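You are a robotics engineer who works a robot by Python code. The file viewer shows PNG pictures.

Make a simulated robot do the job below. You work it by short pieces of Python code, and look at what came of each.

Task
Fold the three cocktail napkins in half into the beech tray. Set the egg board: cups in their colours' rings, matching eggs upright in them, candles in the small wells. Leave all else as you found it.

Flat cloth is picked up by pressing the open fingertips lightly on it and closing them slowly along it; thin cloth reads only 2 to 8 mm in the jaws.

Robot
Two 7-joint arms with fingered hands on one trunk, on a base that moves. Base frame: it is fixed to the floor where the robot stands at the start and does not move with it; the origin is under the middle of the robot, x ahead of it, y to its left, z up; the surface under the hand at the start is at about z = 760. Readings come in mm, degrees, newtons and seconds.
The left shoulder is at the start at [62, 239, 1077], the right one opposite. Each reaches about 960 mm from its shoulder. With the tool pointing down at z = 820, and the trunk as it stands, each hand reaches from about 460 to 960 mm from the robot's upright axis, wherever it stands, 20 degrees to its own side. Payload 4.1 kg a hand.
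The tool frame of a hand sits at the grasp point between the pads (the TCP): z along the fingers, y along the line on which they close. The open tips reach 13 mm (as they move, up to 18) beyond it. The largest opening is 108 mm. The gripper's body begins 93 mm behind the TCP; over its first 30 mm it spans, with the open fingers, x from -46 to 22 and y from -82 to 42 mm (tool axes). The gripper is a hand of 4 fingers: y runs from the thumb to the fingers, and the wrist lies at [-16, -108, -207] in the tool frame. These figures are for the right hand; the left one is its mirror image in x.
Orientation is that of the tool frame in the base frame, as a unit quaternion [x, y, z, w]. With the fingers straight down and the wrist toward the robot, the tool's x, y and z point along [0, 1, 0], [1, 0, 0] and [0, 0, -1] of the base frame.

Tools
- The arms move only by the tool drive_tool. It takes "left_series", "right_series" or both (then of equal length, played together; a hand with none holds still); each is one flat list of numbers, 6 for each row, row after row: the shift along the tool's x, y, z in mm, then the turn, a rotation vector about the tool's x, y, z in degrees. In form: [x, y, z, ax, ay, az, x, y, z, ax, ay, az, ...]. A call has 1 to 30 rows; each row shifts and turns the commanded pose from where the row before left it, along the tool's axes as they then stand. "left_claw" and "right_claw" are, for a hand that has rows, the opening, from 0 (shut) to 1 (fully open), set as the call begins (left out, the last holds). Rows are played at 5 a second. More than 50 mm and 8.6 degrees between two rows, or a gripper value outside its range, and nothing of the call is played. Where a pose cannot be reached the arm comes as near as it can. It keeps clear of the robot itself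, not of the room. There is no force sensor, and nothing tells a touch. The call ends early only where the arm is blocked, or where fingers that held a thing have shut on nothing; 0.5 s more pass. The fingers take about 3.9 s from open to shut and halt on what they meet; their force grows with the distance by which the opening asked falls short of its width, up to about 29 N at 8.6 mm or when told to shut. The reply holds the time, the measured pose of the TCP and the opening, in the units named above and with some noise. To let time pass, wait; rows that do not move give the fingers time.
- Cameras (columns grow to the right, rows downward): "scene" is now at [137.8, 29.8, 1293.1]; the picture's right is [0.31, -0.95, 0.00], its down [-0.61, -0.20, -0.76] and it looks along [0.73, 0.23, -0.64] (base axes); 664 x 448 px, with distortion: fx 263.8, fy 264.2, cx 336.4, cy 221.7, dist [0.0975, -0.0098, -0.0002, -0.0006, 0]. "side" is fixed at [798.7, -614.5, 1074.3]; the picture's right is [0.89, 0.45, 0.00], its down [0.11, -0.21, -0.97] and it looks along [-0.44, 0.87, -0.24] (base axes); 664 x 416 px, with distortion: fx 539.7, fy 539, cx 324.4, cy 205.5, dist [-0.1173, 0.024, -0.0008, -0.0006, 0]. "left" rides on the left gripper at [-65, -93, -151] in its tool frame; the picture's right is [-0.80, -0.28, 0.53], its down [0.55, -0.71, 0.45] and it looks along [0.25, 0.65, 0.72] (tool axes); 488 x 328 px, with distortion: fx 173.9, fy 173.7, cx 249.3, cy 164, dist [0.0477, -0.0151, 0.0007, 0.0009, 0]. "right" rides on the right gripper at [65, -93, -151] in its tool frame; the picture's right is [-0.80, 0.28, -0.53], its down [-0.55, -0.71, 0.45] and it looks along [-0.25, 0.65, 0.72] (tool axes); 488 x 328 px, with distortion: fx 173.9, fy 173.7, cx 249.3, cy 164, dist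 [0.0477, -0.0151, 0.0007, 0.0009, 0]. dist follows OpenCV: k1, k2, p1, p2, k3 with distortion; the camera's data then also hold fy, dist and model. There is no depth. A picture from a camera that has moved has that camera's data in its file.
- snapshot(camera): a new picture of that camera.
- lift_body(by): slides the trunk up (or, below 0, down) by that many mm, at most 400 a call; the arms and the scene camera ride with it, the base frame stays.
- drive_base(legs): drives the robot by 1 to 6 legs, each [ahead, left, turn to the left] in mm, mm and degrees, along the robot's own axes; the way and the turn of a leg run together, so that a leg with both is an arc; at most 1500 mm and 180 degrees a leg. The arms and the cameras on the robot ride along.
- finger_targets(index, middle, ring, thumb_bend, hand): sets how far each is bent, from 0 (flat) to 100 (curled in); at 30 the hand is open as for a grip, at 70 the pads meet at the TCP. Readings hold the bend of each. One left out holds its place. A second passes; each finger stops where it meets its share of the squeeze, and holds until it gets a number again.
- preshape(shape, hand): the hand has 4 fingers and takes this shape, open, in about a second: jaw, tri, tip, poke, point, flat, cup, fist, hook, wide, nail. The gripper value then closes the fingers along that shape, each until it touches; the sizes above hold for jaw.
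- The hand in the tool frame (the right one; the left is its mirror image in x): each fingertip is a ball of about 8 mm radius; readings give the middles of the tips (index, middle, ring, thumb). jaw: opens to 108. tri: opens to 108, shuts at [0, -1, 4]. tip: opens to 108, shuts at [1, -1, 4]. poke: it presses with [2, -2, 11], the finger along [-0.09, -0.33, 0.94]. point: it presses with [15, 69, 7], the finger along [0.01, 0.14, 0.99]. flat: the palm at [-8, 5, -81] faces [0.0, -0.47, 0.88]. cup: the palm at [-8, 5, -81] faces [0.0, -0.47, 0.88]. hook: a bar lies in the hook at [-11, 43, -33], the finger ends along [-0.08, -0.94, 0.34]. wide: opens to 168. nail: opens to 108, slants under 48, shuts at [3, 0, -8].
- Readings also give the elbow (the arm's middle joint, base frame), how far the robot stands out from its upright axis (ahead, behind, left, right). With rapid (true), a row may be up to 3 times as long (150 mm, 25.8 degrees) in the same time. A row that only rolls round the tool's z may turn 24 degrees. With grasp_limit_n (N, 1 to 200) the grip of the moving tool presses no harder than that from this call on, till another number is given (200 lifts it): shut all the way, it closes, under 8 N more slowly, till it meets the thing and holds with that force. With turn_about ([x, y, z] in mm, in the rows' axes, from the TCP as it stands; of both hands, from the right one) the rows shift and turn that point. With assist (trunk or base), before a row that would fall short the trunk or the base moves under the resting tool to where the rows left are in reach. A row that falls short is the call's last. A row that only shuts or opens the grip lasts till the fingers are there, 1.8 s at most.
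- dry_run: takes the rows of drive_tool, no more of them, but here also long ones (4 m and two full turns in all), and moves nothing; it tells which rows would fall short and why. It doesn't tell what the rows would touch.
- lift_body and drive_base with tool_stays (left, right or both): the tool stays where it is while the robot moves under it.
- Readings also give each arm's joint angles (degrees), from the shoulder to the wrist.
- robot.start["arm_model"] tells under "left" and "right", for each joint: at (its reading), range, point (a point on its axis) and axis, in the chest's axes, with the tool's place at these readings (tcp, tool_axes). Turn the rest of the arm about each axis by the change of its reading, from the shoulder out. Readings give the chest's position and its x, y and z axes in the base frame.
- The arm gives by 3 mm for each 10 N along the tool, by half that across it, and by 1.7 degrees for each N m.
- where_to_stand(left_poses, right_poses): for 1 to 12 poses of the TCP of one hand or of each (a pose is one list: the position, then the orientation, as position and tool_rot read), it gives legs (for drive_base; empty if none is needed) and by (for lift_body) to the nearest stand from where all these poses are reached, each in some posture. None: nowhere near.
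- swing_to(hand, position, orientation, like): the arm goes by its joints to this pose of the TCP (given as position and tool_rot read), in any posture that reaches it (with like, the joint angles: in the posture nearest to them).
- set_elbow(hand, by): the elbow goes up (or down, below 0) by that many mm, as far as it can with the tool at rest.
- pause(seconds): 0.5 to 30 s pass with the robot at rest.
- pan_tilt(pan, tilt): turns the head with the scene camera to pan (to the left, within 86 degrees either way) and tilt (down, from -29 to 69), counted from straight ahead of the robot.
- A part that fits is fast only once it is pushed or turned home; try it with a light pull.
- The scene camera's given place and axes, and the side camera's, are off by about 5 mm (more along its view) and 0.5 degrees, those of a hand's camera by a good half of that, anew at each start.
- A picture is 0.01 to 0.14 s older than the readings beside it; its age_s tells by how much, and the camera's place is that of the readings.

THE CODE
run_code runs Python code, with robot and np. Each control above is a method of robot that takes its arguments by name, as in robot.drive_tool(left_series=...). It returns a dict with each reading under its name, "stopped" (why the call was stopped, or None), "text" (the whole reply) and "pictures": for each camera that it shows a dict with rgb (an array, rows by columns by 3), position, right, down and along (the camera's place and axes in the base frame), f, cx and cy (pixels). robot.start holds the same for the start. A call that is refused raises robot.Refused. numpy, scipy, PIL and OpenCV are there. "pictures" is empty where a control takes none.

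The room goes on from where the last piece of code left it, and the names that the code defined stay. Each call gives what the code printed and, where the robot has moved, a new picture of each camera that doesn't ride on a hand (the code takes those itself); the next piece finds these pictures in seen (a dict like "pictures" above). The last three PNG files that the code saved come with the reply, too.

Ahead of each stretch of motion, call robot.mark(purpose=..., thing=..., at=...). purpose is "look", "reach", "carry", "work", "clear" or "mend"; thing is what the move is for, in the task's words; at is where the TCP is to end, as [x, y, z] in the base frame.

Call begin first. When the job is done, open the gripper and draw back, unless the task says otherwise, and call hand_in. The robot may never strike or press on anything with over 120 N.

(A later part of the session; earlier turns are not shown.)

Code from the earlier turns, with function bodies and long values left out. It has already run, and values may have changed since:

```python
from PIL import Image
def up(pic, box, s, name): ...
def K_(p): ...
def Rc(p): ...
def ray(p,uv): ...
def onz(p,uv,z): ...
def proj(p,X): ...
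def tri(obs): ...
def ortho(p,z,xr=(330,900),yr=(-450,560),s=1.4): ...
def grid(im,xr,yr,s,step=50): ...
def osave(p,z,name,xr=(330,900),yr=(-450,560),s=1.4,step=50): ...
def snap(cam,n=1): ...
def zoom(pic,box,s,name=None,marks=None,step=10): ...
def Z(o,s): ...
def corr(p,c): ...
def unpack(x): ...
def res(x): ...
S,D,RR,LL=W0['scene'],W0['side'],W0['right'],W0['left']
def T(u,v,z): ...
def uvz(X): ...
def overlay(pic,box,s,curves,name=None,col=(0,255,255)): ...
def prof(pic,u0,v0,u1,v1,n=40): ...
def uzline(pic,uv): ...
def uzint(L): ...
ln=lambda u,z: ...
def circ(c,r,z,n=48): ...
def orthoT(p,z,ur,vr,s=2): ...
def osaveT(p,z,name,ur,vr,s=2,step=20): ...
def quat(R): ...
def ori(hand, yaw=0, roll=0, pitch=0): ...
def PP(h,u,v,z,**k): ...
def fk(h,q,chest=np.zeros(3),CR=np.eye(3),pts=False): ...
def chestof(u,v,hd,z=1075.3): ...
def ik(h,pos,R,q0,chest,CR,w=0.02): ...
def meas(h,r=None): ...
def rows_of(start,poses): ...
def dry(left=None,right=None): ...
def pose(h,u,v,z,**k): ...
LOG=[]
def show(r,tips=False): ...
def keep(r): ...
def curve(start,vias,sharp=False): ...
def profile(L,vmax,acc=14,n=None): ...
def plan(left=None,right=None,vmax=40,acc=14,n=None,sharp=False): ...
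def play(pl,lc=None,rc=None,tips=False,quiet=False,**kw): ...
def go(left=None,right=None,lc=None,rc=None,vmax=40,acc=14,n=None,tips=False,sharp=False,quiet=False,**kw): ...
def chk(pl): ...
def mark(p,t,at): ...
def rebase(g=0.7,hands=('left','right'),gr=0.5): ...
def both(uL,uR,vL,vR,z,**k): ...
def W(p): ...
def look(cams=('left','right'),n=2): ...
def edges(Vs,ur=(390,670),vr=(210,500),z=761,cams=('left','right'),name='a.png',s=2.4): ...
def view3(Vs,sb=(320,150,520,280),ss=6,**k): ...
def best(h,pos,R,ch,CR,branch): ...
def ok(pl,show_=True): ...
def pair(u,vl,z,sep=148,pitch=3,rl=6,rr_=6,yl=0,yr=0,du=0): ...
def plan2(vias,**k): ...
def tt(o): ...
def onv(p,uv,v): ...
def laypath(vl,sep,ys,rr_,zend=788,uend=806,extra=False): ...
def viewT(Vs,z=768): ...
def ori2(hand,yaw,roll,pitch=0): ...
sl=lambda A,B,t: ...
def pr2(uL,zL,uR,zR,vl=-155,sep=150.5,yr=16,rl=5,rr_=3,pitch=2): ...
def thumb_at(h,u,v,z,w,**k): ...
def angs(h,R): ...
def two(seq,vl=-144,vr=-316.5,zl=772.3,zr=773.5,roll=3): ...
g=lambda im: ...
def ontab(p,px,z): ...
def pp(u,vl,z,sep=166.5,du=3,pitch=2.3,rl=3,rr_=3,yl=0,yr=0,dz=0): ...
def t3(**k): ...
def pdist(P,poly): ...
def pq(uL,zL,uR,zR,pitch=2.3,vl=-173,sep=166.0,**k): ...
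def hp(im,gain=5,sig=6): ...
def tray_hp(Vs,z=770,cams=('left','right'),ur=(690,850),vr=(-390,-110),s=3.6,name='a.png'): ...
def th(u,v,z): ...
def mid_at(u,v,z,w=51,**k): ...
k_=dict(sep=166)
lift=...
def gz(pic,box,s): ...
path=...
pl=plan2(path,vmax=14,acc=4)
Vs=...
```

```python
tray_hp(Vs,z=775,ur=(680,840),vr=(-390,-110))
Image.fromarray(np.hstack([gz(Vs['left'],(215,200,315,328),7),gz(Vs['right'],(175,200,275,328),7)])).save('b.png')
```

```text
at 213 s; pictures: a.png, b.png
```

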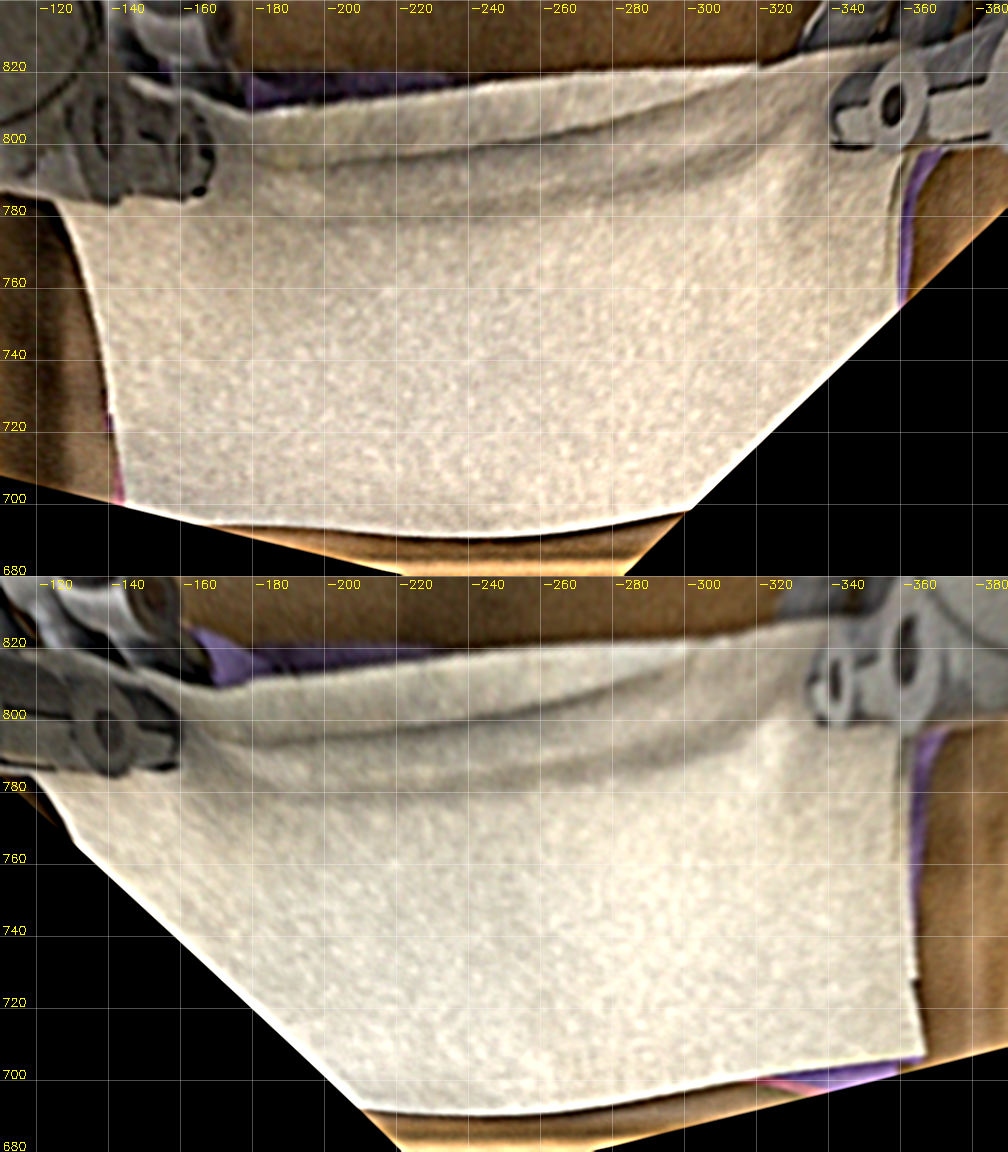

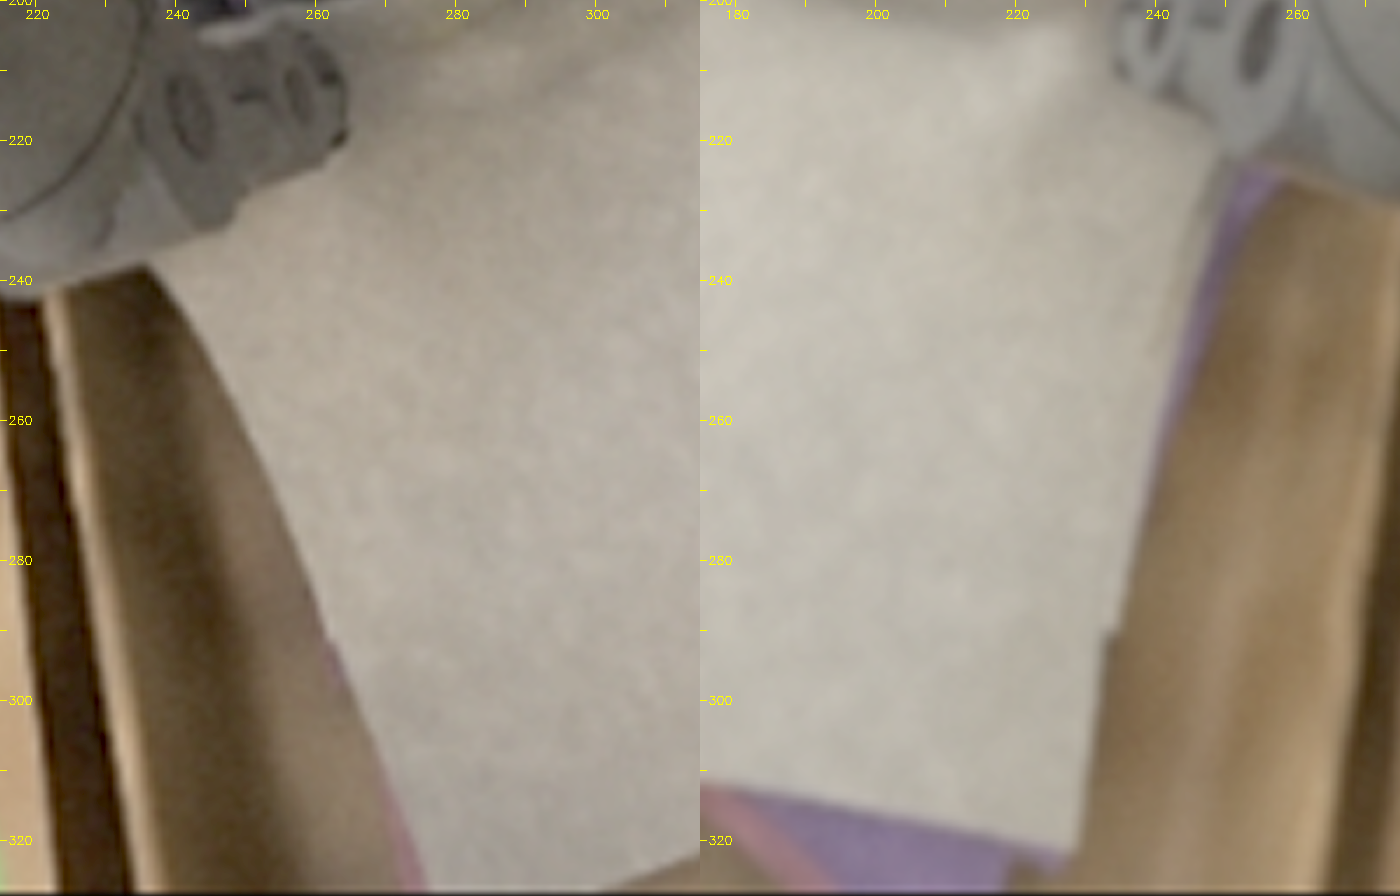

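```python
seen_t=set()
for L in LOG:
    if L['time']>120 and L['time'] not in seen_t:
        seen_t.add(L['time'])
        s_=''
        for h in('left','right'):
            p,R=meas(h,L); tp=uvz(np.array(L[h+'_fingertips'])@R.T+p)
            pit=np.degrees(np.arcsin(uvz(R[:,1])[2]))
            s_+=f" | {h[0]} {uvz(p).round(0)} p{pit:.0f} w{L[h+'_gripper_width']:.0f} mid{tp[1].round(0)} th{tp[3].round(0)}"
        print(L['time'],s_)
```

```text
120.7  | l [ 745. -162.  815.] p2 w38 mid[ 772. -154.  810.] th[ 718. -160.  812.] | r [ 754. -325.  781.] p5 w37 mid[ 784. -328.  779.] th[ 728. -335.  775.]
122.2  | l [ 745. -162.  815.] p2 w38 mid[ 772. -154.  810.] th[ 718. -160.  812.] | r [ 754. -349.  780.] p5 w41 mid[ 783. -351.  779.] th[ 727. -359.  775.]
124.3  | l [ 767. -156.  781.] p6 w38 mid[ 795. -155.  778.] th[ 741. -147.  776.] | r [ 776. -341.  782.] p6 w40 mid[ 806. -343.  780.] th[ 751. -351.  775.]
125.7  | l [ 752. -155.  780.] p6 w40 mid[ 780. -154.  777.] th[ 726. -146.  775.] | r [ 759. -342.  782.] p6 w38 mid[ 789. -345.  780.] th[ 733. -351.  776.]
128.4  | l [ 538. -146.  786.] p1 w40 mid[ 565. -137.  780.] th[ 510. -143.  783.] | r [ 534. -316.  786.] p1 w39 mid[ 562. -326.  781.] th[ 506. -318.  782.]
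129.7  | l [ 538. -145.  773.] p2 w45 mid[ 567. -137.  769.] th[ 505. -142.  769.] | r [ 534. -316.  775.] p2 w44 mid[ 565. -326.  771.] th[ 504. -319.  770.]
131.6  | l [ 554. -145.  773.] p4 w13 mid[ 568. -136.  769.] th[ 541. -145.  770.] | r [ 550. -316.  774.] p4 w15 mid[ 566. -326.  771.] th[ 536. -315.  771.]
133.4  | l [ 545. -144.  773.] p1 w30 mid[ 568. -135.  769.] th[ 521. -143.  769.] | r [ 542. -316.  774.] p1 w31 mid[ 566. -327.  769.] th[ 518. -317.  770.]
135.2  | l [ 532. -144.  773.] p1 w55 mid[ 569. -136.  769.] th[ 497. -142.  769.] | r [ 529. -316.  774.] p1 w55 mid[ 565. -325.  771.] th[ 493. -319.  770.]
137.7  | l [ 536. -145.  773.] p2 w27 mid[ 558. -136.  769.] th[ 515. -144.  769.] | r [ 538. -316.  774.] p2 w27 mid[ 559. -324.  771.] th[ 517. -317.  770.]
139.0  | l [ 544. -144.  772.] p2 w13 mid[ 555. -135.  770.] th[ 543. -147.  774.] | r [ 545. -316.  773.] p2 w14 mid[ 557. -325.  772.] th[ 541. -313.  774.]
140.1  | l [ 544. -145.  772.] p3 w5 mid[ 554. -134.  768.] th[ 535. -145.  769.] | r [ 545. -316.  774.] p2 w14 mid[ 559. -326.  769.] th[ 530. -316.  770.]
143.0  | l [ 544. -147.  797.] p3 w0 mid[ 548. -137.  792.] th[ 539. -149.  794.] | r [ 542. -316.  785.] p1 w48 mid[ 573. -325.  780.] th[ 510. -318.  781.]
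145.6  | l [ 541. -145.  773.] p1 w32 mid[ 566. -136.  768.] th[ 516. -143.  768.] | r [ 536. -315.  773.] p1 w52 mid[ 569. -325.  770.] th[ 502. -317.  770.]
149.3  | l [ 540. -145.  774.] p2 w0 mid[ 544. -136.  769.] th[ 530. -145.  768.] | r [ 535. -315.  773.] p2 w1 mid[ 535. -323.  769.] th[ 521. -314.  770.]
152.2  | l [ 538. -149.  806.] p2 w0 mid[ 540. -141.  801.] th[ 529. -150.  801.] | r [ 535. -315.  807.] p2 w0 mid[ 535. -325.  801.] th[ 521. -315.  803.]
156.1  | l [ 712. -173.  926.] p2 w0 mid[ 715. -165.  920.] th[ 704. -174.  921.] | r [ 715. -339.  925.] p2 w0 mid[ 714. -349.  920.] th[ 700. -339.  921.]
160.5  | l [ 762. -174.  859.] p8 w0 mid[ 765. -165.  853.] th[ 754. -174.  853.] | r [ 767. -338.  864.] p8 w0 mid[ 767. -347.  859.] th[ 752. -338.  859.]
162.5  | l [ 747. -173.  855.] p4 w0 mid[ 749. -165.  849.] th[ 738. -174.  849.] | r [ 728. -339.  858.] p4 w0 mid[ 728. -348.  853.] th[ 713. -338.  854.]
164.4  | l [ 745. -173.  852.] p4 w0 mid[ 747. -165.  846.] th[ 736. -174.  846.] | r [ 714. -338.  849.] p4 w0 mid[ 714. -348.  844.] th[ 699. -338.  845.]
166.6  | l [ 768. -173.  825.] p4 w0 mid[ 771. -165.  820.] th[ 760. -174.  819.] | r [ 764. -338.  828.] p4 w0 mid[ 764. -347.  823.] th[ 750. -338.  823.]
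168.5  | l [ 804. -176.  810.] p4 w0 mid[ 807. -168.  804.] th[ 796. -177.  804.] | r [ 768. -338.  826.] p4 w0 mid[ 768. -347.  821.] th[ 753. -337.  821.]
171.8  | l [ 758. -176.  835.] p3 w0 mid[ 761. -167.  829.] th[ 750. -176.  830.] | r [ 732. -338.  842.] p3 w0 mid[ 732. -347.  837.] th[ 717. -337.  838.]
174.6  | l [ 802. -172.  803.] p4 w0 mid[ 804. -164.  797.] th[ 793. -173.  797.] | r [ 821. -337.  800.] p4 w0 mid[ 821. -346.  795.] th[ 807. -336.  796.]
177.2  | l [ 809. -172.  830.] p4 w21 mid[ 827. -162.  828.] th[ 791. -171.  826.] | r [ 813. -337.  832.] p4 w21 mid[ 831. -347.  829.] th[ 794. -337.  829.]
179.4  | l [ 745. -172.  834.] p2 w51 mid[ 779. -162.  831.] th[ 711. -168.  830.] | r [ 779. -354.  795.] p9 w58 mid[ 818. -353.  798.] th[ 744. -368.  787.]
181.3  | l [ 745. -172.  835.] p2 w51 mid[ 779. -162.  832.] th[ 711. -168.  830.] | r [ 765. -356.  784.] p9 w59 mid[ 804. -355.  786.] th[ 731. -370.  776.]
182.7  | l [ 745. -171.  835.] p2 w51 mid[ 779. -161.  832.] th[ 711. -168.  830.] | r [ 753. -360.  784.] p9 w60 mid[ 792. -359.  786.] th[ 719. -373.  775.]
184.0  | l [ 745. -172.  835.] p2 w51 mid[ 779. -162.  832.] th[ 711. -168.  830.] | r [ 742. -356.  784.] p9 w60 mid[ 781. -355.  787.] th[ 706. -369.  775.]
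187.0  | l [ 766. -165.  835.] p1 w51 mid[ 800. -155.  831.] th[ 731. -162.  831.] | r [ 735. -344.  833.] p3 w60 mid[ 774. -350.  831.] th[ 698. -350.  827.]
191.2  | l [542. 142. 782.] p3 w42 mid[572. 152. 779.] th[514. 144. 778.] | r [538. -23. 781.] p3 w41 mid[567. -33. 779.] th[508. -26. 776.]
192.4  | l [542. 143. 774.] p3 w42 mid[572. 153. 771.] th[514. 144. 770.] | r [538. -23. 775.] p3 w41 mid[567. -33. 773.] th[509. -26. 770.]
193.9  | l [553. 143. 774.] p3 w43 mid[582. 153. 771.] th[524. 145. 769.] | r [549. -23. 774.] p3 w43 mid[578. -33. 772.] th[520. -26. 769.]
195.9  | l [558. 143. 773.] p1 w51 mid[590. 153. 768.] th[523. 146. 769.] | r [553. -23. 773.] p1 w52 mid[586. -33. 769.] th[518. -26. 768.]
199.6  | l [560. 143. 773.] p2 w1 mid[558. 153. 768.] th[544. 143. 769.] | r [556. -23. 772.] p2 w12 mid[567. -33. 770.] th[545. -22. 770.]
202.6  | l [560. 143. 805.] p2 w1 mid[558. 153. 802.] th[547. 143. 803.] | r [556. -23. 806.] p2 w3 mid[564. -32. 802.] th[549. -22. 804.]
208.7  | l [ 643. -173.  900.] p2 w0 mid[ 641. -163.  897.] th[ 630. -172.  898.] | r [ 646. -337.  899.] p2 w3 mid[ 655. -347.  895.] th[ 640. -336.  897.]
212.8  | l [ 797. -173.  808.] p2 w0 mid[ 794. -163.  805.] th[ 782. -173.  805.] | r [ 801. -337.  808.] p2 w3 mid[ 809. -347.  803.] th[ 795. -336.  805.]
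at 213 s; pictures: none, as the robot has not moved
```

```python
seen_t=set()
for L in LOG:
    if 75<L['time']<121 and L['time'] not in seen_t:
        seen_t.add(L['time'])
        s_=''
        for h in('left','right'):
            p,R=meas(h,L); tp=uvz(np.array(L[h+'_fingertips'])@R.T+p)
            pit=np.degrees(np.arcsin(uvz(R[:,1])[2]))
            s_+=f" | {h[0]} {uvz(p).round(0)} p{pit:.0f} w{L[h+'_gripper_width']:.0f} mid{tp[1].round(0)} th{tp[3].round(0)}"
        print(L['time'],s_)
osaveT(S if 'position' in S else S,760,'a.png',(390,700),(-420,230),2.2,20)
```

```text
80.9  | l [ 676. -135.  915.] p2 w54 mid[ 711. -127.  907.] th[ 640. -134.  911.] | r [ 674. -326.  989.] p2 w0 mid[ 677. -334.  981.] th[ 665. -324.  985.]
87.9  | l [ 675. -188.  915.] p-0 w54 mid[ 700. -212.  904.] th[ 653. -160.  912.] | r [ 631. -294. 1000.] p2 w0 mid[ 638. -299.  992.] th[ 622. -296.  995.]
92.7  | l [ 605. -222.  884.] p-2 w45 mid[ 636. -227.  872.] th[ 575. -216.  882.] | r [ 632. -294. 1000.] p2 w0 mid[ 638. -299.  992.] th[ 622. -295.  996.]
96.8  | l [ 607. -223.  884.] p-2 w0 mid[ 610. -224.  874.] th[ 598. -224.  883.] | r [ 631. -294. 1000.] p2 w0 mid[ 638. -299.  992.] th[ 622. -295.  995.]
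101.8  | l [ 655. -166.  925.] p2 w0 mid[ 659. -158.  918.] th[ 647. -168.  922.] | r [ 654. -308.  924.] p2 w0 mid[ 659. -317.  919.] th[ 645. -308.  919.]
104.5  | l [ 712. -157.  918.] p2 w0 mid[ 716. -150.  912.] th[ 704. -159.  915.] | r [ 712. -308.  918.] p2 w0 mid[ 717. -317.  913.] th[ 703. -309.  913.]
108.2  | l [ 714. -156.  848.] p2 w0 mid[ 718. -148.  841.] th[ 706. -158.  844.] | r [ 724. -306.  864.] p2 w0 mid[ 729. -315.  859.] th[ 715. -306.  859.]
110.8  | l [ 768. -155.  818.] p2 w0 mid[ 772. -147.  811.] th[ 760. -157.  815.] | r [ 784. -305.  828.] p2 w0 mid[ 789. -314.  823.] th[ 775. -306.  823.]
112.9  | l [ 792. -156.  784.] p2 w0 mid[ 796. -148.  778.] th[ 784. -157.  781.] | r [ 810. -306.  784.] p2 w0 mid[ 814. -315.  779.] th[ 801. -305.  780.]
115.2  | l [ 792. -156.  784.] p2 w21 mid[ 812. -147.  779.] th[ 774. -155.  780.] | r [ 810. -306.  784.] p2 w18 mid[ 829. -313.  780.] th[ 793. -309.  781.]
117.1  | l [ 817. -155.  812.] p2 w21 mid[ 836. -146.  807.] th[ 798. -155.  808.] | r [ 817. -306.  812.] p2 w18 mid[ 836. -314.  807.] th[ 799. -309.  809.]
118.4  | l [ 791. -158.  818.] p2 w21 mid[ 811. -149.  813.] th[ 773. -157.  815.] | r [ 789. -316.  818.] p3 w18 mid[ 808. -323.  814.] th[ 771. -320.  815.]
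120.0  | l [ 745. -162.  815.] p2 w38 mid[ 772. -154.  810.] th[ 718. -160.  812.] | r [ 755. -325.  789.] p5 w37 mid[ 785. -327.  786.] th[ 729. -335.  783.]
120.7  | l [ 745. -162.  815.] p2 w38 mid[ 772. -154.  810.] th[ 718. -160.  812.] | r [ 754. -325.  781.] p5 w37 mid[ 784. -328.  779.] th[ 728. -335.  775.]
at 213 s; pictures: a.png
```

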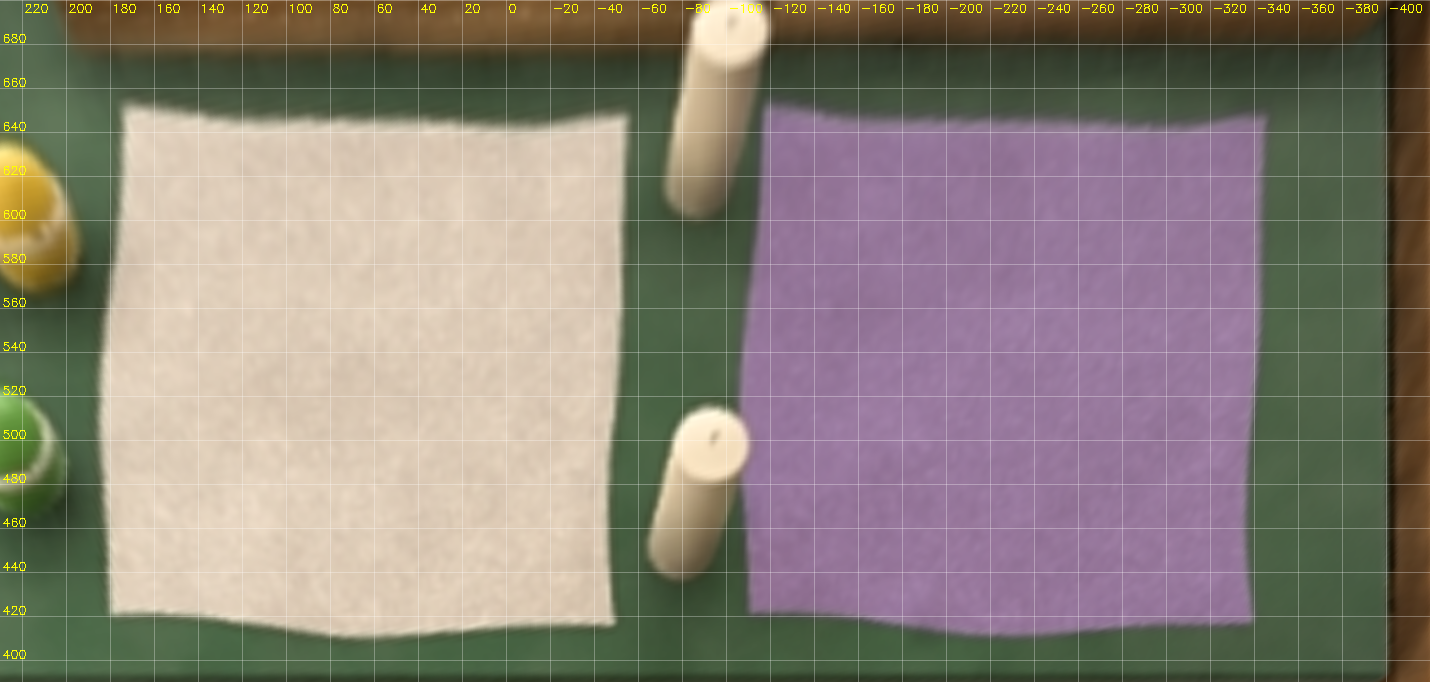

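```python
try:
    import mujoco; print('mujoco there')
except Exception as e: print('no mujoco')
try:
    import numba; print('numba there')
except Exception as e: print('no numba')
```

```text
mujoco there
no numba
at 213 s; pictures: none, as the robot has not moved
```

```python
rows=[]
for L in LOG:
    for h in('left','right'):
        bd=L[h+'_bend']; tp=np.array(L[h+'_fingertips'])
        rows.append((bd,tp*[(1 if h=='right' else -1),1,1]))
for i,nm in((0,'index'),(1,'middle'),(3,'thumb')):
    d={}
    for bd,tp in rows: d.setdefault(bd[i],[]).append(tp[i])
    print(nm)
    for k in sorted(d): print('  ',k,np.mean(d[k],0).round(1),len(d[k]))
print(robot.start.keys())
print(robot.start['text'][:3000])
```

```text
index
   30.0 [ 9.1 61.2  3.3] 2
   33.0 [ 7.9 58.5  3.2] 1
   36.0 [ 9.2 53.7  4.4] 1
   38.0 [ 9.5 51.5  4.2] 2
   42.0 [ 8.  45.8  4.2] 2
   43.0 [ 9.2 42.7  4.6] 1
   44.0 [ 8.5 42.8  5.2] 1
   48.0 [ 9.1 36.8  4. ] 8
   50.0 [ 8.5 33.6  3.2] 7
   51.0 [ 9.2 33.6  3.8] 2
   52.0 [ 8.7 31.9  4. ] 3
   53.0 [ 9.  30.   4.1] 8
   54.0 [ 8.3 29.5  3.9] 7
   55.0 [ 8.8 28.4  4.4] 21
   57.0 [ 9.6 23.6  5.8] 1
   59.0 [ 8.8 23.3  4.5] 3
   60.0 [ 9.1 20.6  4. ] 1
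   61.0 [ 8.6 21.1  4.2] 1
   62.0 [ 9.2 18.5  3.8] 5
   63.0 [ 7.7 16.8  4.6] 5
   64.0 [ 7.2 15.3  5.2] 1
   65.0 [ 8.2 15.   4.3] 2
   66.0 [ 8.8 13.6  4.2] 2
   69.0 [9.1 4.2 4.1] 11
   70.0 [9.5 1.8 3.9] 38
   71.0 [8.4 0.4 3. ] 17
   72.0 [ 7.9 -1.5  2.6] 3
middle
   30.0 [-9.5 61.2  3.9] 2
   33.0 [-9.5 56.8  3.7] 1
   35.0 [-9.6 54.3  4.7] 1
   38.0 [-9.1 50.   3.9] 2
   41.0 [-9.7 47.1  4.5] 2
   44.0 [-9.7 43.4  5. ] 1
   45.0 [-10.1  42.6   4.9] 1
   48.0 [-9.5 37.3  3.7] 7
   49.0 [-8.1 36.9  4.3] 1
   50.0 [-10.2  34.    3.9] 7
   51.0 [-10.2  32.4   4.3] 3
   52.0 [-9.8 32.9  4.3] 1
   53.0 [-10.   30.3   4.1] 8
   54.0 [-10.   29.7   4. ] 11
   55.0 [-9.5 27.8  4.9] 18
   58.0 [-9.9 23.9  4.4] 3
   59.0 [-10.2  22.6   4.1] 1
   60.0 [-8.6 21.3  3.8] 2
   62.0 [-9.6 18.7  5. ] 6
   63.0 [-10.1  17.7   3.9] 5
   65.0 [-10.   15.    3.9] 3
   66.0 [-10.1  14.5   4.1] 1
   67.0 [-10.2  11.5   2.8] 1
   68.0 [-10.3  10.4   4.3] 2
   69.0 [-9.6 10.4  2.4] 3
   70.0 [-8.5  4.7  5.7] 8
   71.0 [-9.6  2.5  4.8] 32
   72.0 [-9.5 -0.6  4.1] 22
   73.0 [-9.8 -4.6  0.2] 1
thumb
   11.0 [ -7.6 -61.1   2.2] 1
   31.0 [ -7.6 -61.1   2.2] 1
   34.0 [ -6.4 -56.7   1.7] 1
   37.0 [ -6.  -51.6   2.6] 3
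   41.0 [ -5.  -45.7   2.9] 2
   42.0 [ -5.7 -45.3   3.3] 1
   46.0 [ -4.2 -39.2   3.1] 2
   47.0 [ -4.  -38.5   3.2] 2
   48.0 [ -3.6 -36.8   2.8] 3
   49.0 [ -3.4 -36.2   1.9] 3
   50.0 [ -3.2 -34.8   2.6] 2
   51.0 [ -3.5 -34.9   2.8] 7
   52.0 [ -2.4 -31.2   2.8] 2
   53.0 [ -2.9 -30.7   2.9] 10
   54.0 [ -2.  -29.3   2.9] 10
   55.0 [ -2.4 -29.1   2.9] 8
   56.0 [ -2.4 -28.    2.5] 7
   57.0 [ -2.2 -27.1   3.3] 1
   58.0 [ -1.8 -24.4   3.4] 2
   59.0 [ -1.6 -24.5   3.5] 2
   60.0 [ -1.2 -21.5   3.1] 2
   61.0 [ -0.6 -16.4   1.9] 1
   62.0 [ -0.8 -18.3   3. ] 7
   63.0 [ -0.3 -15.4   1.8] 6
   64.0 [  0.2 -14.7   2.4] 4
   65.0 [  0.2 -14.3   3. ] 15
   66.0 [  1.1 -11.6   1.6] 1
   67.0 [  0.7 -10.8   1.7] 2
   69.0 [ 0.9 -7.   2.1] 4
   70.0 [ 1.  -8.4  4.2] 43
   78.0 [ 2.9 -1.2 -1.4] 1
dict_keys(['stopped', 'text', 'time', 'left_position', 'left_tool_rot', 'left_gripper_width', 'left_shape', 'left_bend', 'left_fingertips', 'left_joint angles', 'left_elbow', 'right_position', 'right_tool_rot', 'right_gripper_width', 'right_shape', 'right_bend', 'right_fingertips', 'right_joint angles', 'right_elbow', 'trunk travel left (down, up)', 'robot x, y, heading', 'stands out', 'chest position', 'chest axes', 'head pan, tilt', 'pictures', 'arm_model'])
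time: 0.0
left_position: [423.5, 525.2, 937.2]
left_tool_rot: [0.707, 0.707, -0.001, -0.001]
left_gripper_width: 107.6
left_shape: jaw
left_bend: [30.0, 30.0, 30.0, 30.0]
left_fingertips: [[-8.8, 60.8, 4.1], [10.2, 61.0, 4.1], [27.8, 62.2, 0.6], [7.0, -60.5, 2.4]]
left_joint angles: [-23.0, 74.5, 41.2, 134.9, 75.3, -80.0, 28.9]
left_elbow: [10.0, 612.0, 1001.0]
right_position: [672.1, 88.3, 974.1]
right_tool_rot: [0.708, 0.706, -0.001, 0.001]
right_gripper_width: 108.0
right_shape: jaw
right_bend: [30.0, 30.0, 30.0, 30.0]
right_fingertips: [[9.3, 61.8, 4.7], [-10.3, 61.6, 3.4], [-28.0, 62.7, 0.9], [-6.8, -60.7, 2.5]]
right_joint angles: [93.8, 25.8, -61.7, 76.9, -121.4, 89.0, -112.8]
right_elbow: [473.0, -249.0, 1145.0]
trunk travel left (down, up): [-582.0, 358.0]
robot x, y, heading: [-1.4, 0.4, 0.4]
stands out: [750.0, 290.0, 690.0, 320.0]
chest position: [3.5, 2.4, 1075.3]
chest axes: [[1.0, 0.0, -0.0033], [0.0, 1.0, -0.0023], [0.0033, 0.0023, 1.0]]
head pan, tilt: [17.8, 39.9]
at 213 s; pictures: none, as the robot has not moved
```

```python
mark('work','white cocktail napkin',T(778,-175,806))
r=go(left=[pose('left',778,-175,806,roll=3,pitch=2.3)],lc=0,vmax=10,acc=5,grasp_limit_n=16,tips=True)
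def ft(h,**k):
    r=keep(robot.finger_targets(hand=h,**k))
    print(k,'->',r[h+'_bend'],'w',r[h+'_gripper_width'],np.array(r[h+'_fingertips']).tolist(),'t',r['time'],r.get('stopped'))
    return r
r=ft('left',index=70,middle=70,ring=68,thumb_bend=90)
print(r['text'][:600])
```

```text
left uvz [ 779.87 -175.08  805.8 ] err [ 1.87 -0.08 -0.2 ] rot [ 0.04 -0.06 -0.06] w 0.0 bend [71.0, 72.0, 72.0, 64.0] elbow [ 450.  123. 1033.] q [ 66.  14. -73.  69.  30. -66.  79.]
   tips [[-7.1, -0.7, 3.3], [9.9, -2.3, 2.9], [28.2, 0.2, -0.2], [-0.3, -14.7, 1.8]] 
   -> [[779.3, -182.3, 802.8], [777.7, -165.3, 802.3], [780.1, -146.9, 804.6], [765.3, -175.5, 803.4]]
right uvz [ 801.13 -337.29  807.9 ] err [ 1.13  1.71 -0.1 ] rot [-0.29 -0.04  0.22] w 3.2 bend [70.0, 70.0, 71.0, 69.0] elbow [ 410. -546. 1082.] q [  61.   46.  -60.   66. -125.   49. -141.]
   tips [[8.8, 6.6, 4.3], [-9.9, 8.4, 4.3], [-26.6, 3.4, 1.0], [1.0, -6.3, 1.8]] 
   -> [[807.9, -328.3, 804.3], [809.7, -347.0, 803.5], [804.7, -363.8, 805.8], [794.9, -336.2, 805.9]]
t 214.2 base [16.7, -113.7, 6.0] chest [25.9, -109.1, 1172.0]
{'index': 70, 'middle': 70, 'ring': 68, 'thumb_bend': 90} -> [54.0, 68.0, 69.0, 76.0] w 4.8 [[-11.8, 22.6, 7.9], [9.6, 8.8, 4.9], [27.3, 11.4, -0.1], [-5.1, 12.2, -6.8]] t 215.6 None
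time: 215.6
left_position: [794.1, -92.5, 806.0]
left_tool_rot: [0.669, 0.743, -0.002, 0.033]
left_gripper_width: 4.8
left_shape: fingers
left_bend: [54.0, 68.0, 69.0, 76.0]
left_fingertips: [[-11.8, 22.6, 7.9], [9.6, 8.8, 4.9], [27.3, 11.4, -0.1], [-5.1, 12.2, -6.8]]
left_joint angles: [66.5, 14.5, -73.2, 69.0, 29.9, -65.7, 78.6]
left_elbow: [435.0, 169.0, 1033.0]
right_position: [832.0, -251.8, 807.9]
right_tool_rot: [0.668, 0.744, 0.031, -0.004]
right_gripper_width: 3.2
right_shape: jaw
right_bend: [70.0, 70.0, 71.0, 69.0]
right_fingertips: [[8.8, 6.6, 4.3], [-9.9, 8.4, 4.3], [-26.6, 3.4, 1
at 216 s; pictures: scene, side
```

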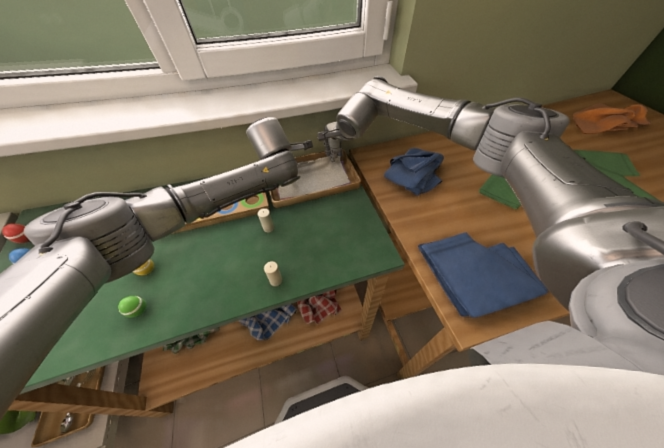

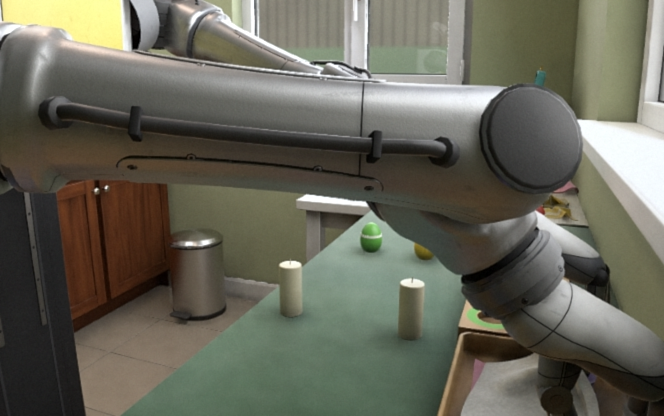

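```python
Vs=look(('left','right','side','scene'),3)
print(Vs['left']['r']['left_bend'],Vs['left']['r']['left_fingertips'])
tray_hp(Vs,z=775,ur=(680,840),vr=(-390,-110))
Image.fromarray(np.hstack([gz(Vs['left'],(190,130,350,328),5),gz(Vs['right'],(0,80,198,278),5)])).save('b.png')
zoom(Vs['side'],(430,320,630,416),7,'c.png')
```

```text
Traceback (most recent call last):
  File "code120", line 2, in <module>
    print(Vs['left']['r']['left_bend'],Vs['left']['r']['left_fingertips'])
          ~~~~~~~~~~~~~~~^^^^^^^^^^^^^
KeyError: 'left_bend'
at 216 s; pictures: none, as the robot has not moved
```

```python
tray_hp(Vs,z=775,ur=(680,840),vr=(-390,-110))
Image.fromarray(np.hstack([gz(Vs['left'],(190,130,350,328),5),gz(Vs['right'],(0,80,198,278),5)])).save('b.png')
zoom(Vs['side'],(430,320,630,416),7,'c.png')
```

```text
at 216 s; pictures: a.png, b.png, c.png
```

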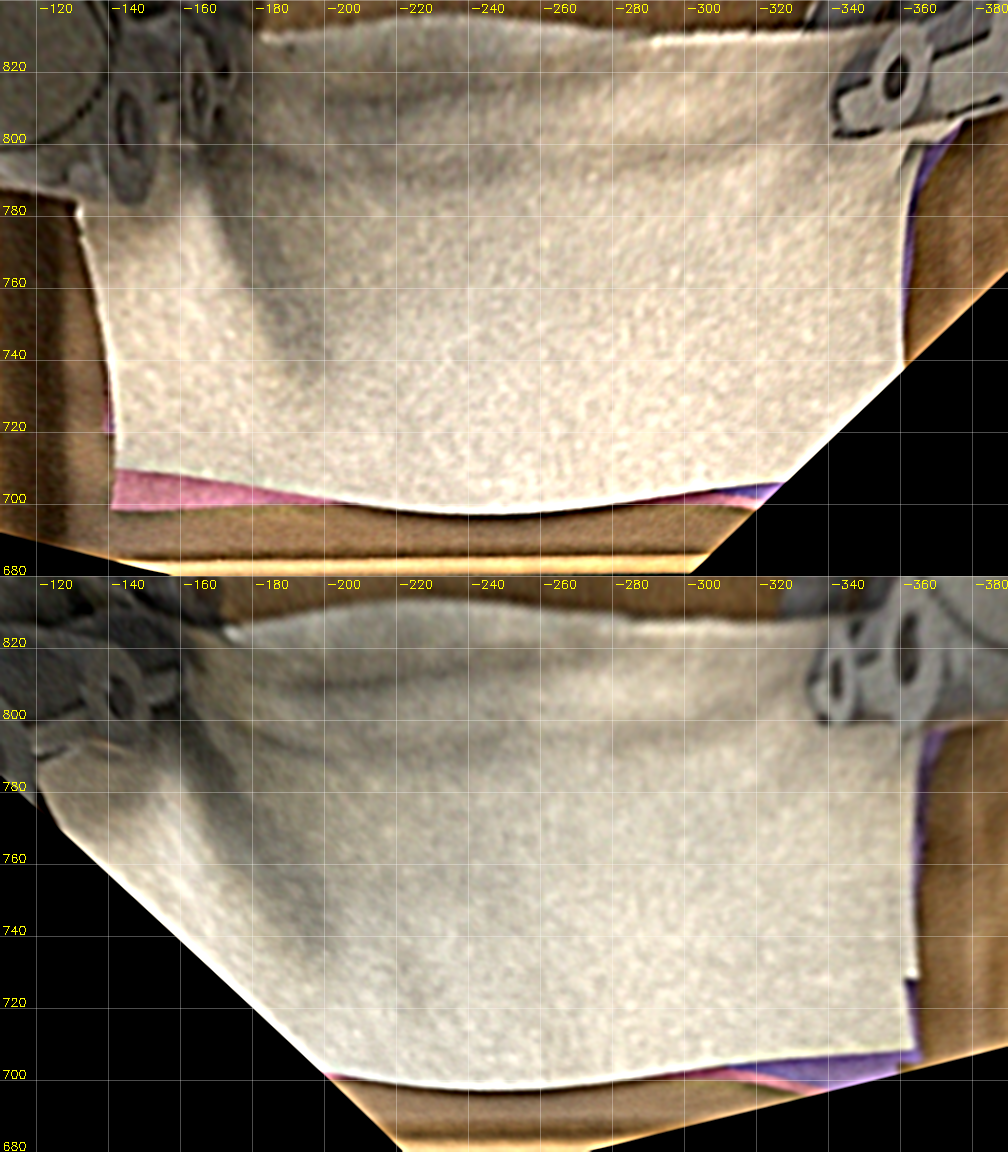

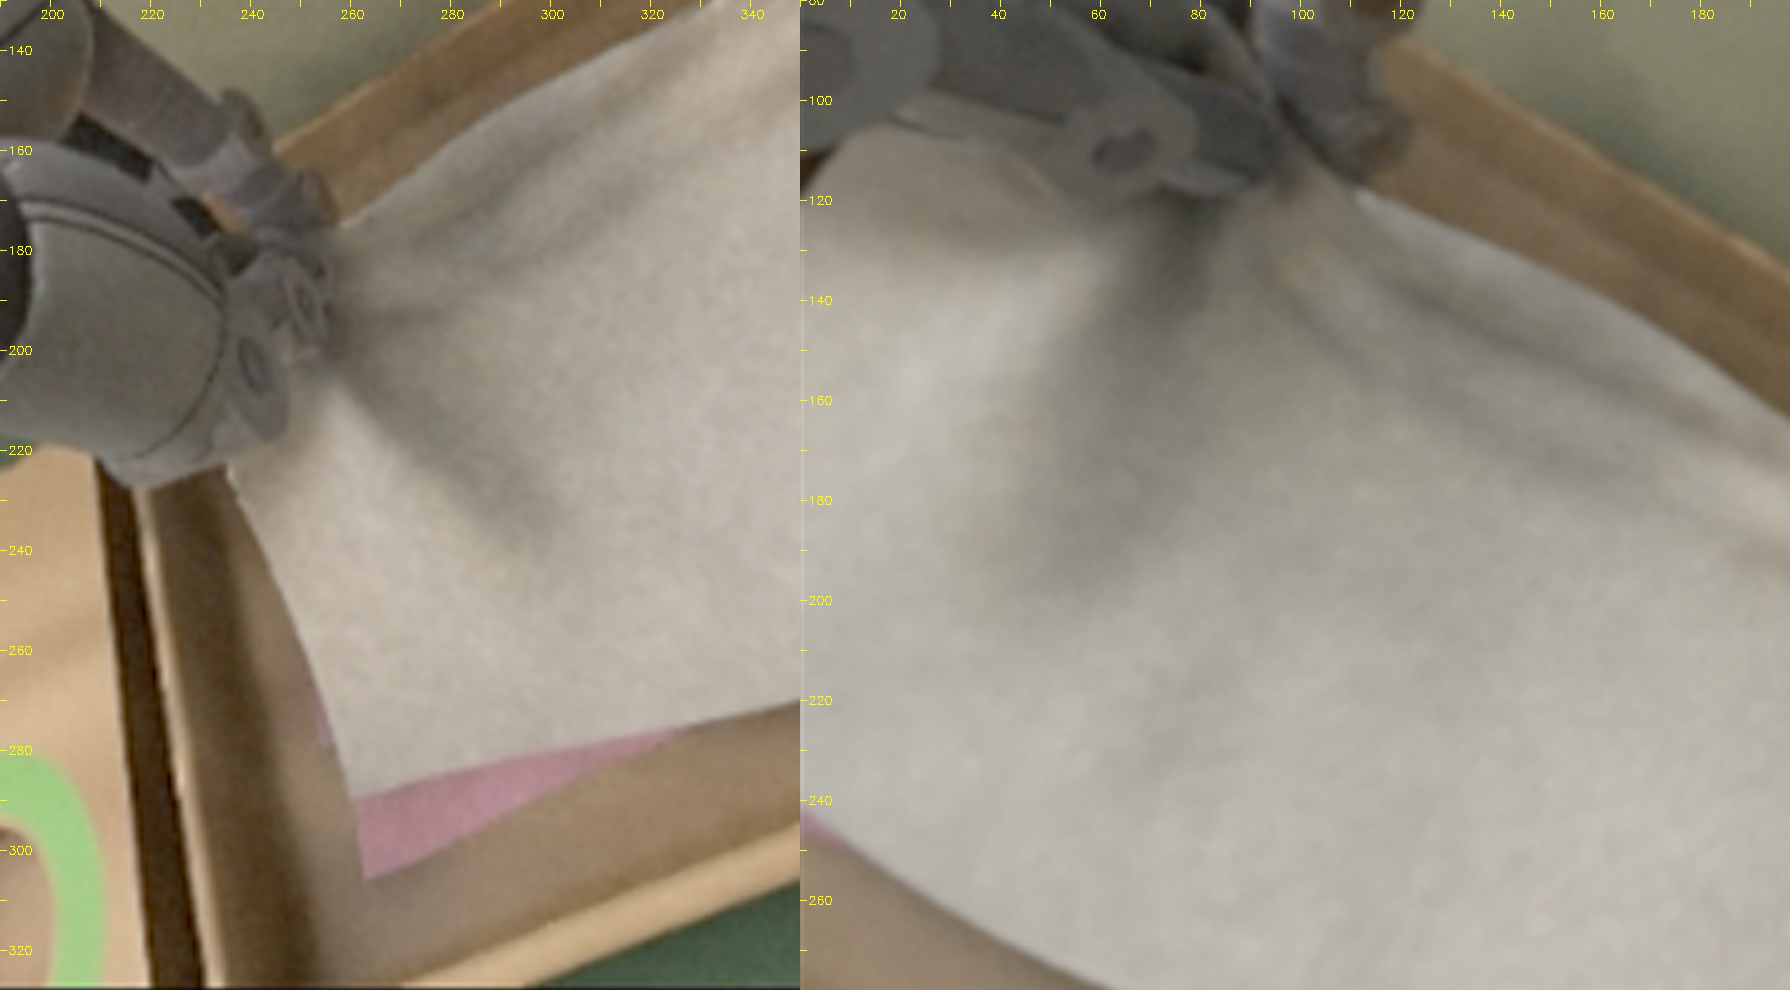

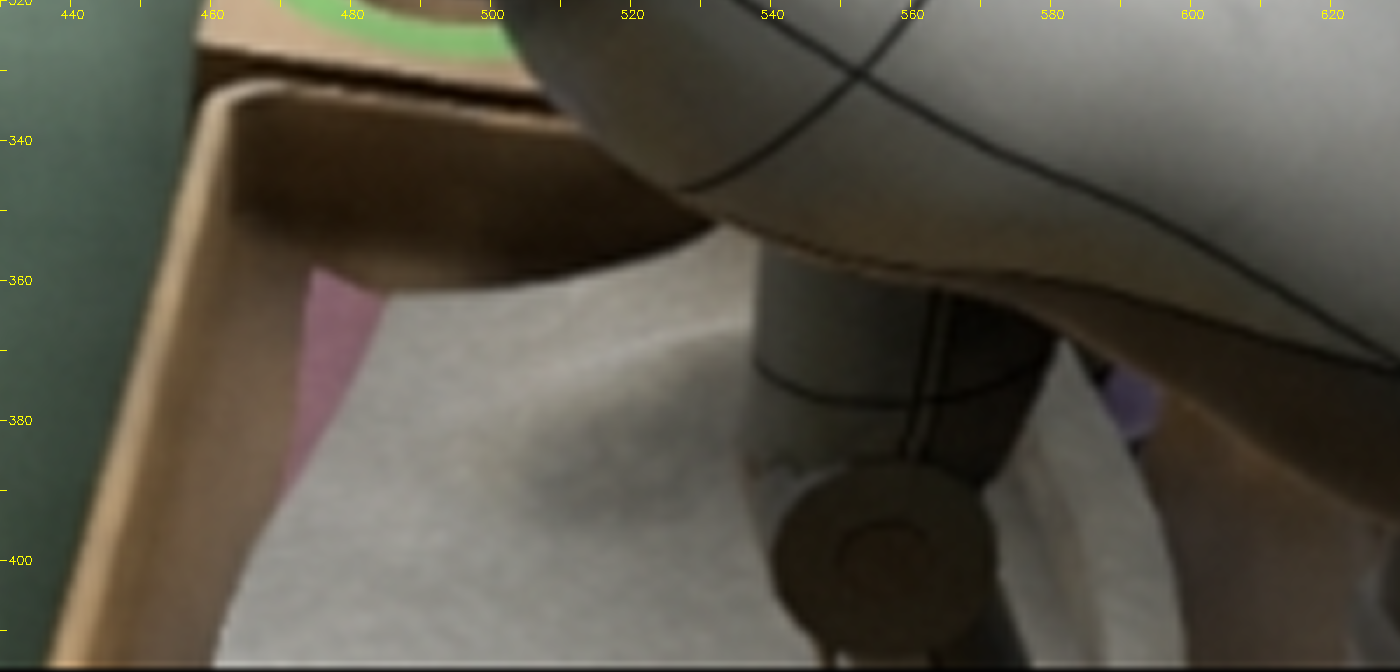

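```python
Vl=snap('left',8); Vsd=snap('side',8)
im1=hp(gz(Vl,(225,210,285,310),10)); 
Image.fromarray(np.hstack([im1,gz(Vl,(225,210,285,310),10)])).save('b.png')
Image.fromarray(hp(gz(Vsd,(465,340,545,385),16))).save('c.png')
Image.fromarray(grid(hp(orthoT(W(Vl),775,(690,800),(-180,-115),9)),(690,800),(-180,-115),9,20)).save('a.png')
```

```text
at 216 s; pictures: b.png, c.png, a.png
```

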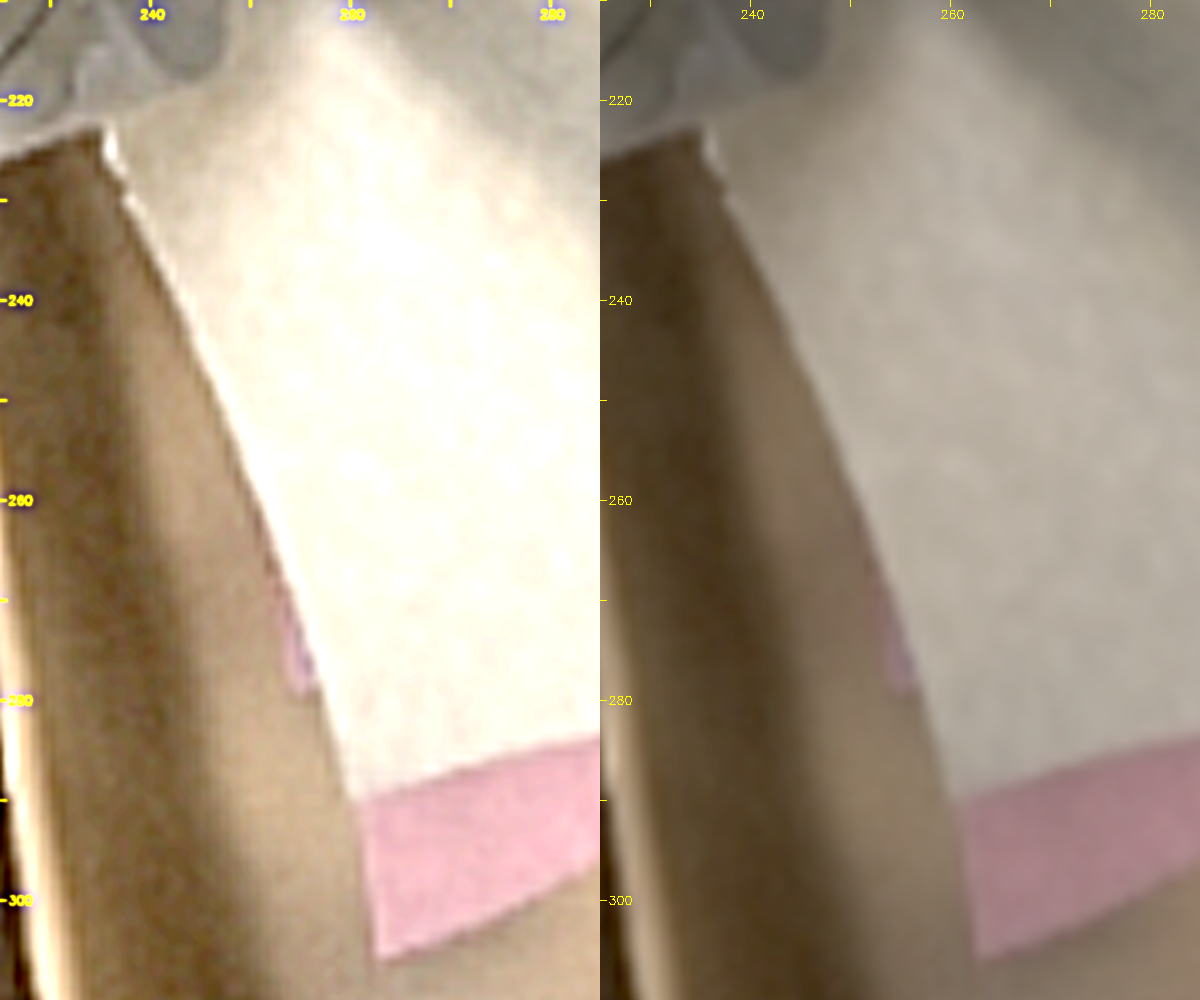

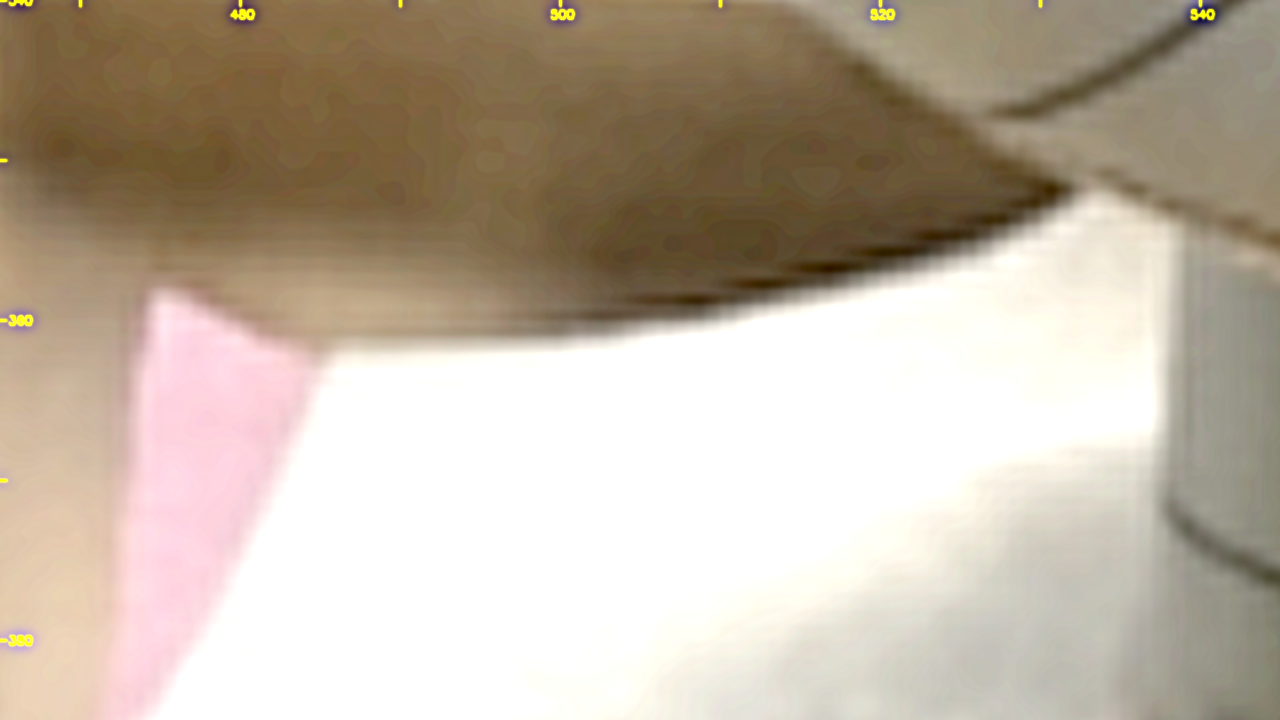

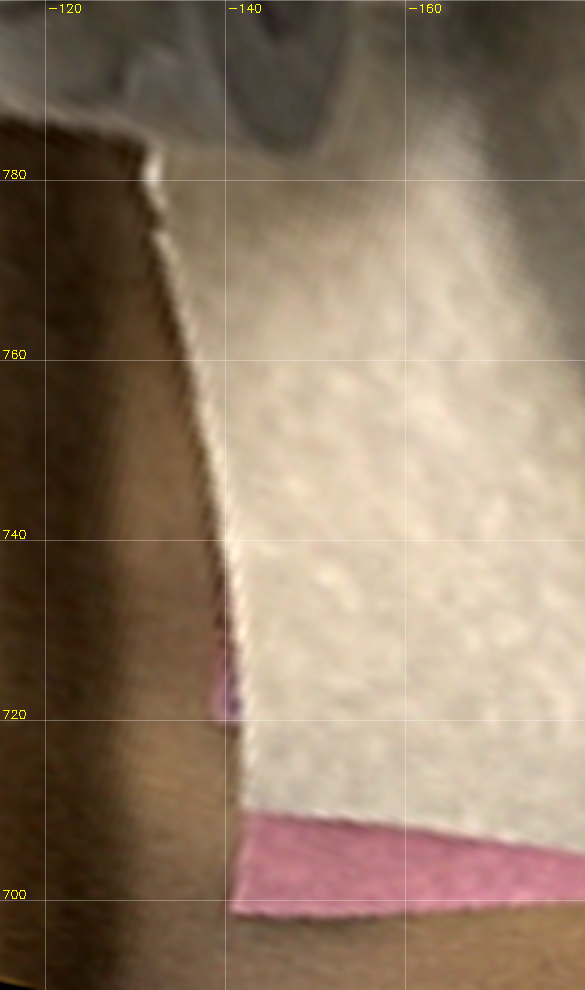

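```python
mark('work','white cocktail napkin',T(788,-339,805))
r=go(right=[pose('right',788,-339,805,roll=3,pitch=2.3)],rc=0,vmax=10,acc=5,grasp_limit_n=16,tips=True)
r=ft('right',index=70,middle=70,ring=68,thumb_bend=90)
Vs=look(('left','right','side','scene'),4)
tray_hp(Vs,z=775,ur=(680,850),vr=(-390,-110))
Image.fromarray(np.hstack([gz(Vs['left'],(190,80,488,328),3),gz(Vs['right'],(0,80,298,328),3)])).save('b.png')
```

```text
left uvz [ 780.09 -174.9   806.  ] err [2.09 0.1  0.  ] rot [ 0.04 -0.06 -0.06] w 4.0 bend [55.0, 68.0, 69.0, 79.0] elbow [ 450.  124. 1033.] q [ 66.  14. -73.  69.  30. -66.  79.]
   tips [[-11.8, 22.6, 7.9], [9.6, 10.1, 4.3], [27.3, 11.4, -0.1], [-6.1, 13.5, -7.8]] 
   -> [[803.0, -187.1, 799.7], [790.4, -165.5, 801.6], [791.5, -147.6, 805.2], [793.3, -180.6, 814.7]]
right uvz [ 788.74 -336.59  805.1 ] err [0.74 2.41 0.1 ] rot [-0.29 -0.04  0.22] w 2.4 bend [70.0, 70.0, 71.0, 69.0] elbow [ 404. -553. 1082.] q [  60.   48.  -61.   69. -127.   49. -138.]
   tips [[8.8, 6.6, 4.3], [-9.9, 8.4, 4.3], [-26.4, 1.8, -0.9], [1.0, -6.3, 1.8]] 
   -> [[795.5, -327.6, 801.5], [797.3, -346.3, 800.7], [790.6, -363.0, 804.8], [782.5, -335.5, 803.1]]
t 217.1 base [16.7, -113.7, 6.0] chest [25.8, -109.1, 1172.0]
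{'index': 70, 'middle': 70, 'ring': 68, 'thumb_bend': 90} -> [59.0, 67.0, 68.0, 75.0] w 1.6 [[11.9, 18.3, 7.5], [-9.3, 10.1, 5.3], [-27.1, 10.8, 0.2], [4.4, 8.6, -3.8]] t 218.0 None
at 218 s; pictures: scene, side, a.png, b.png
```

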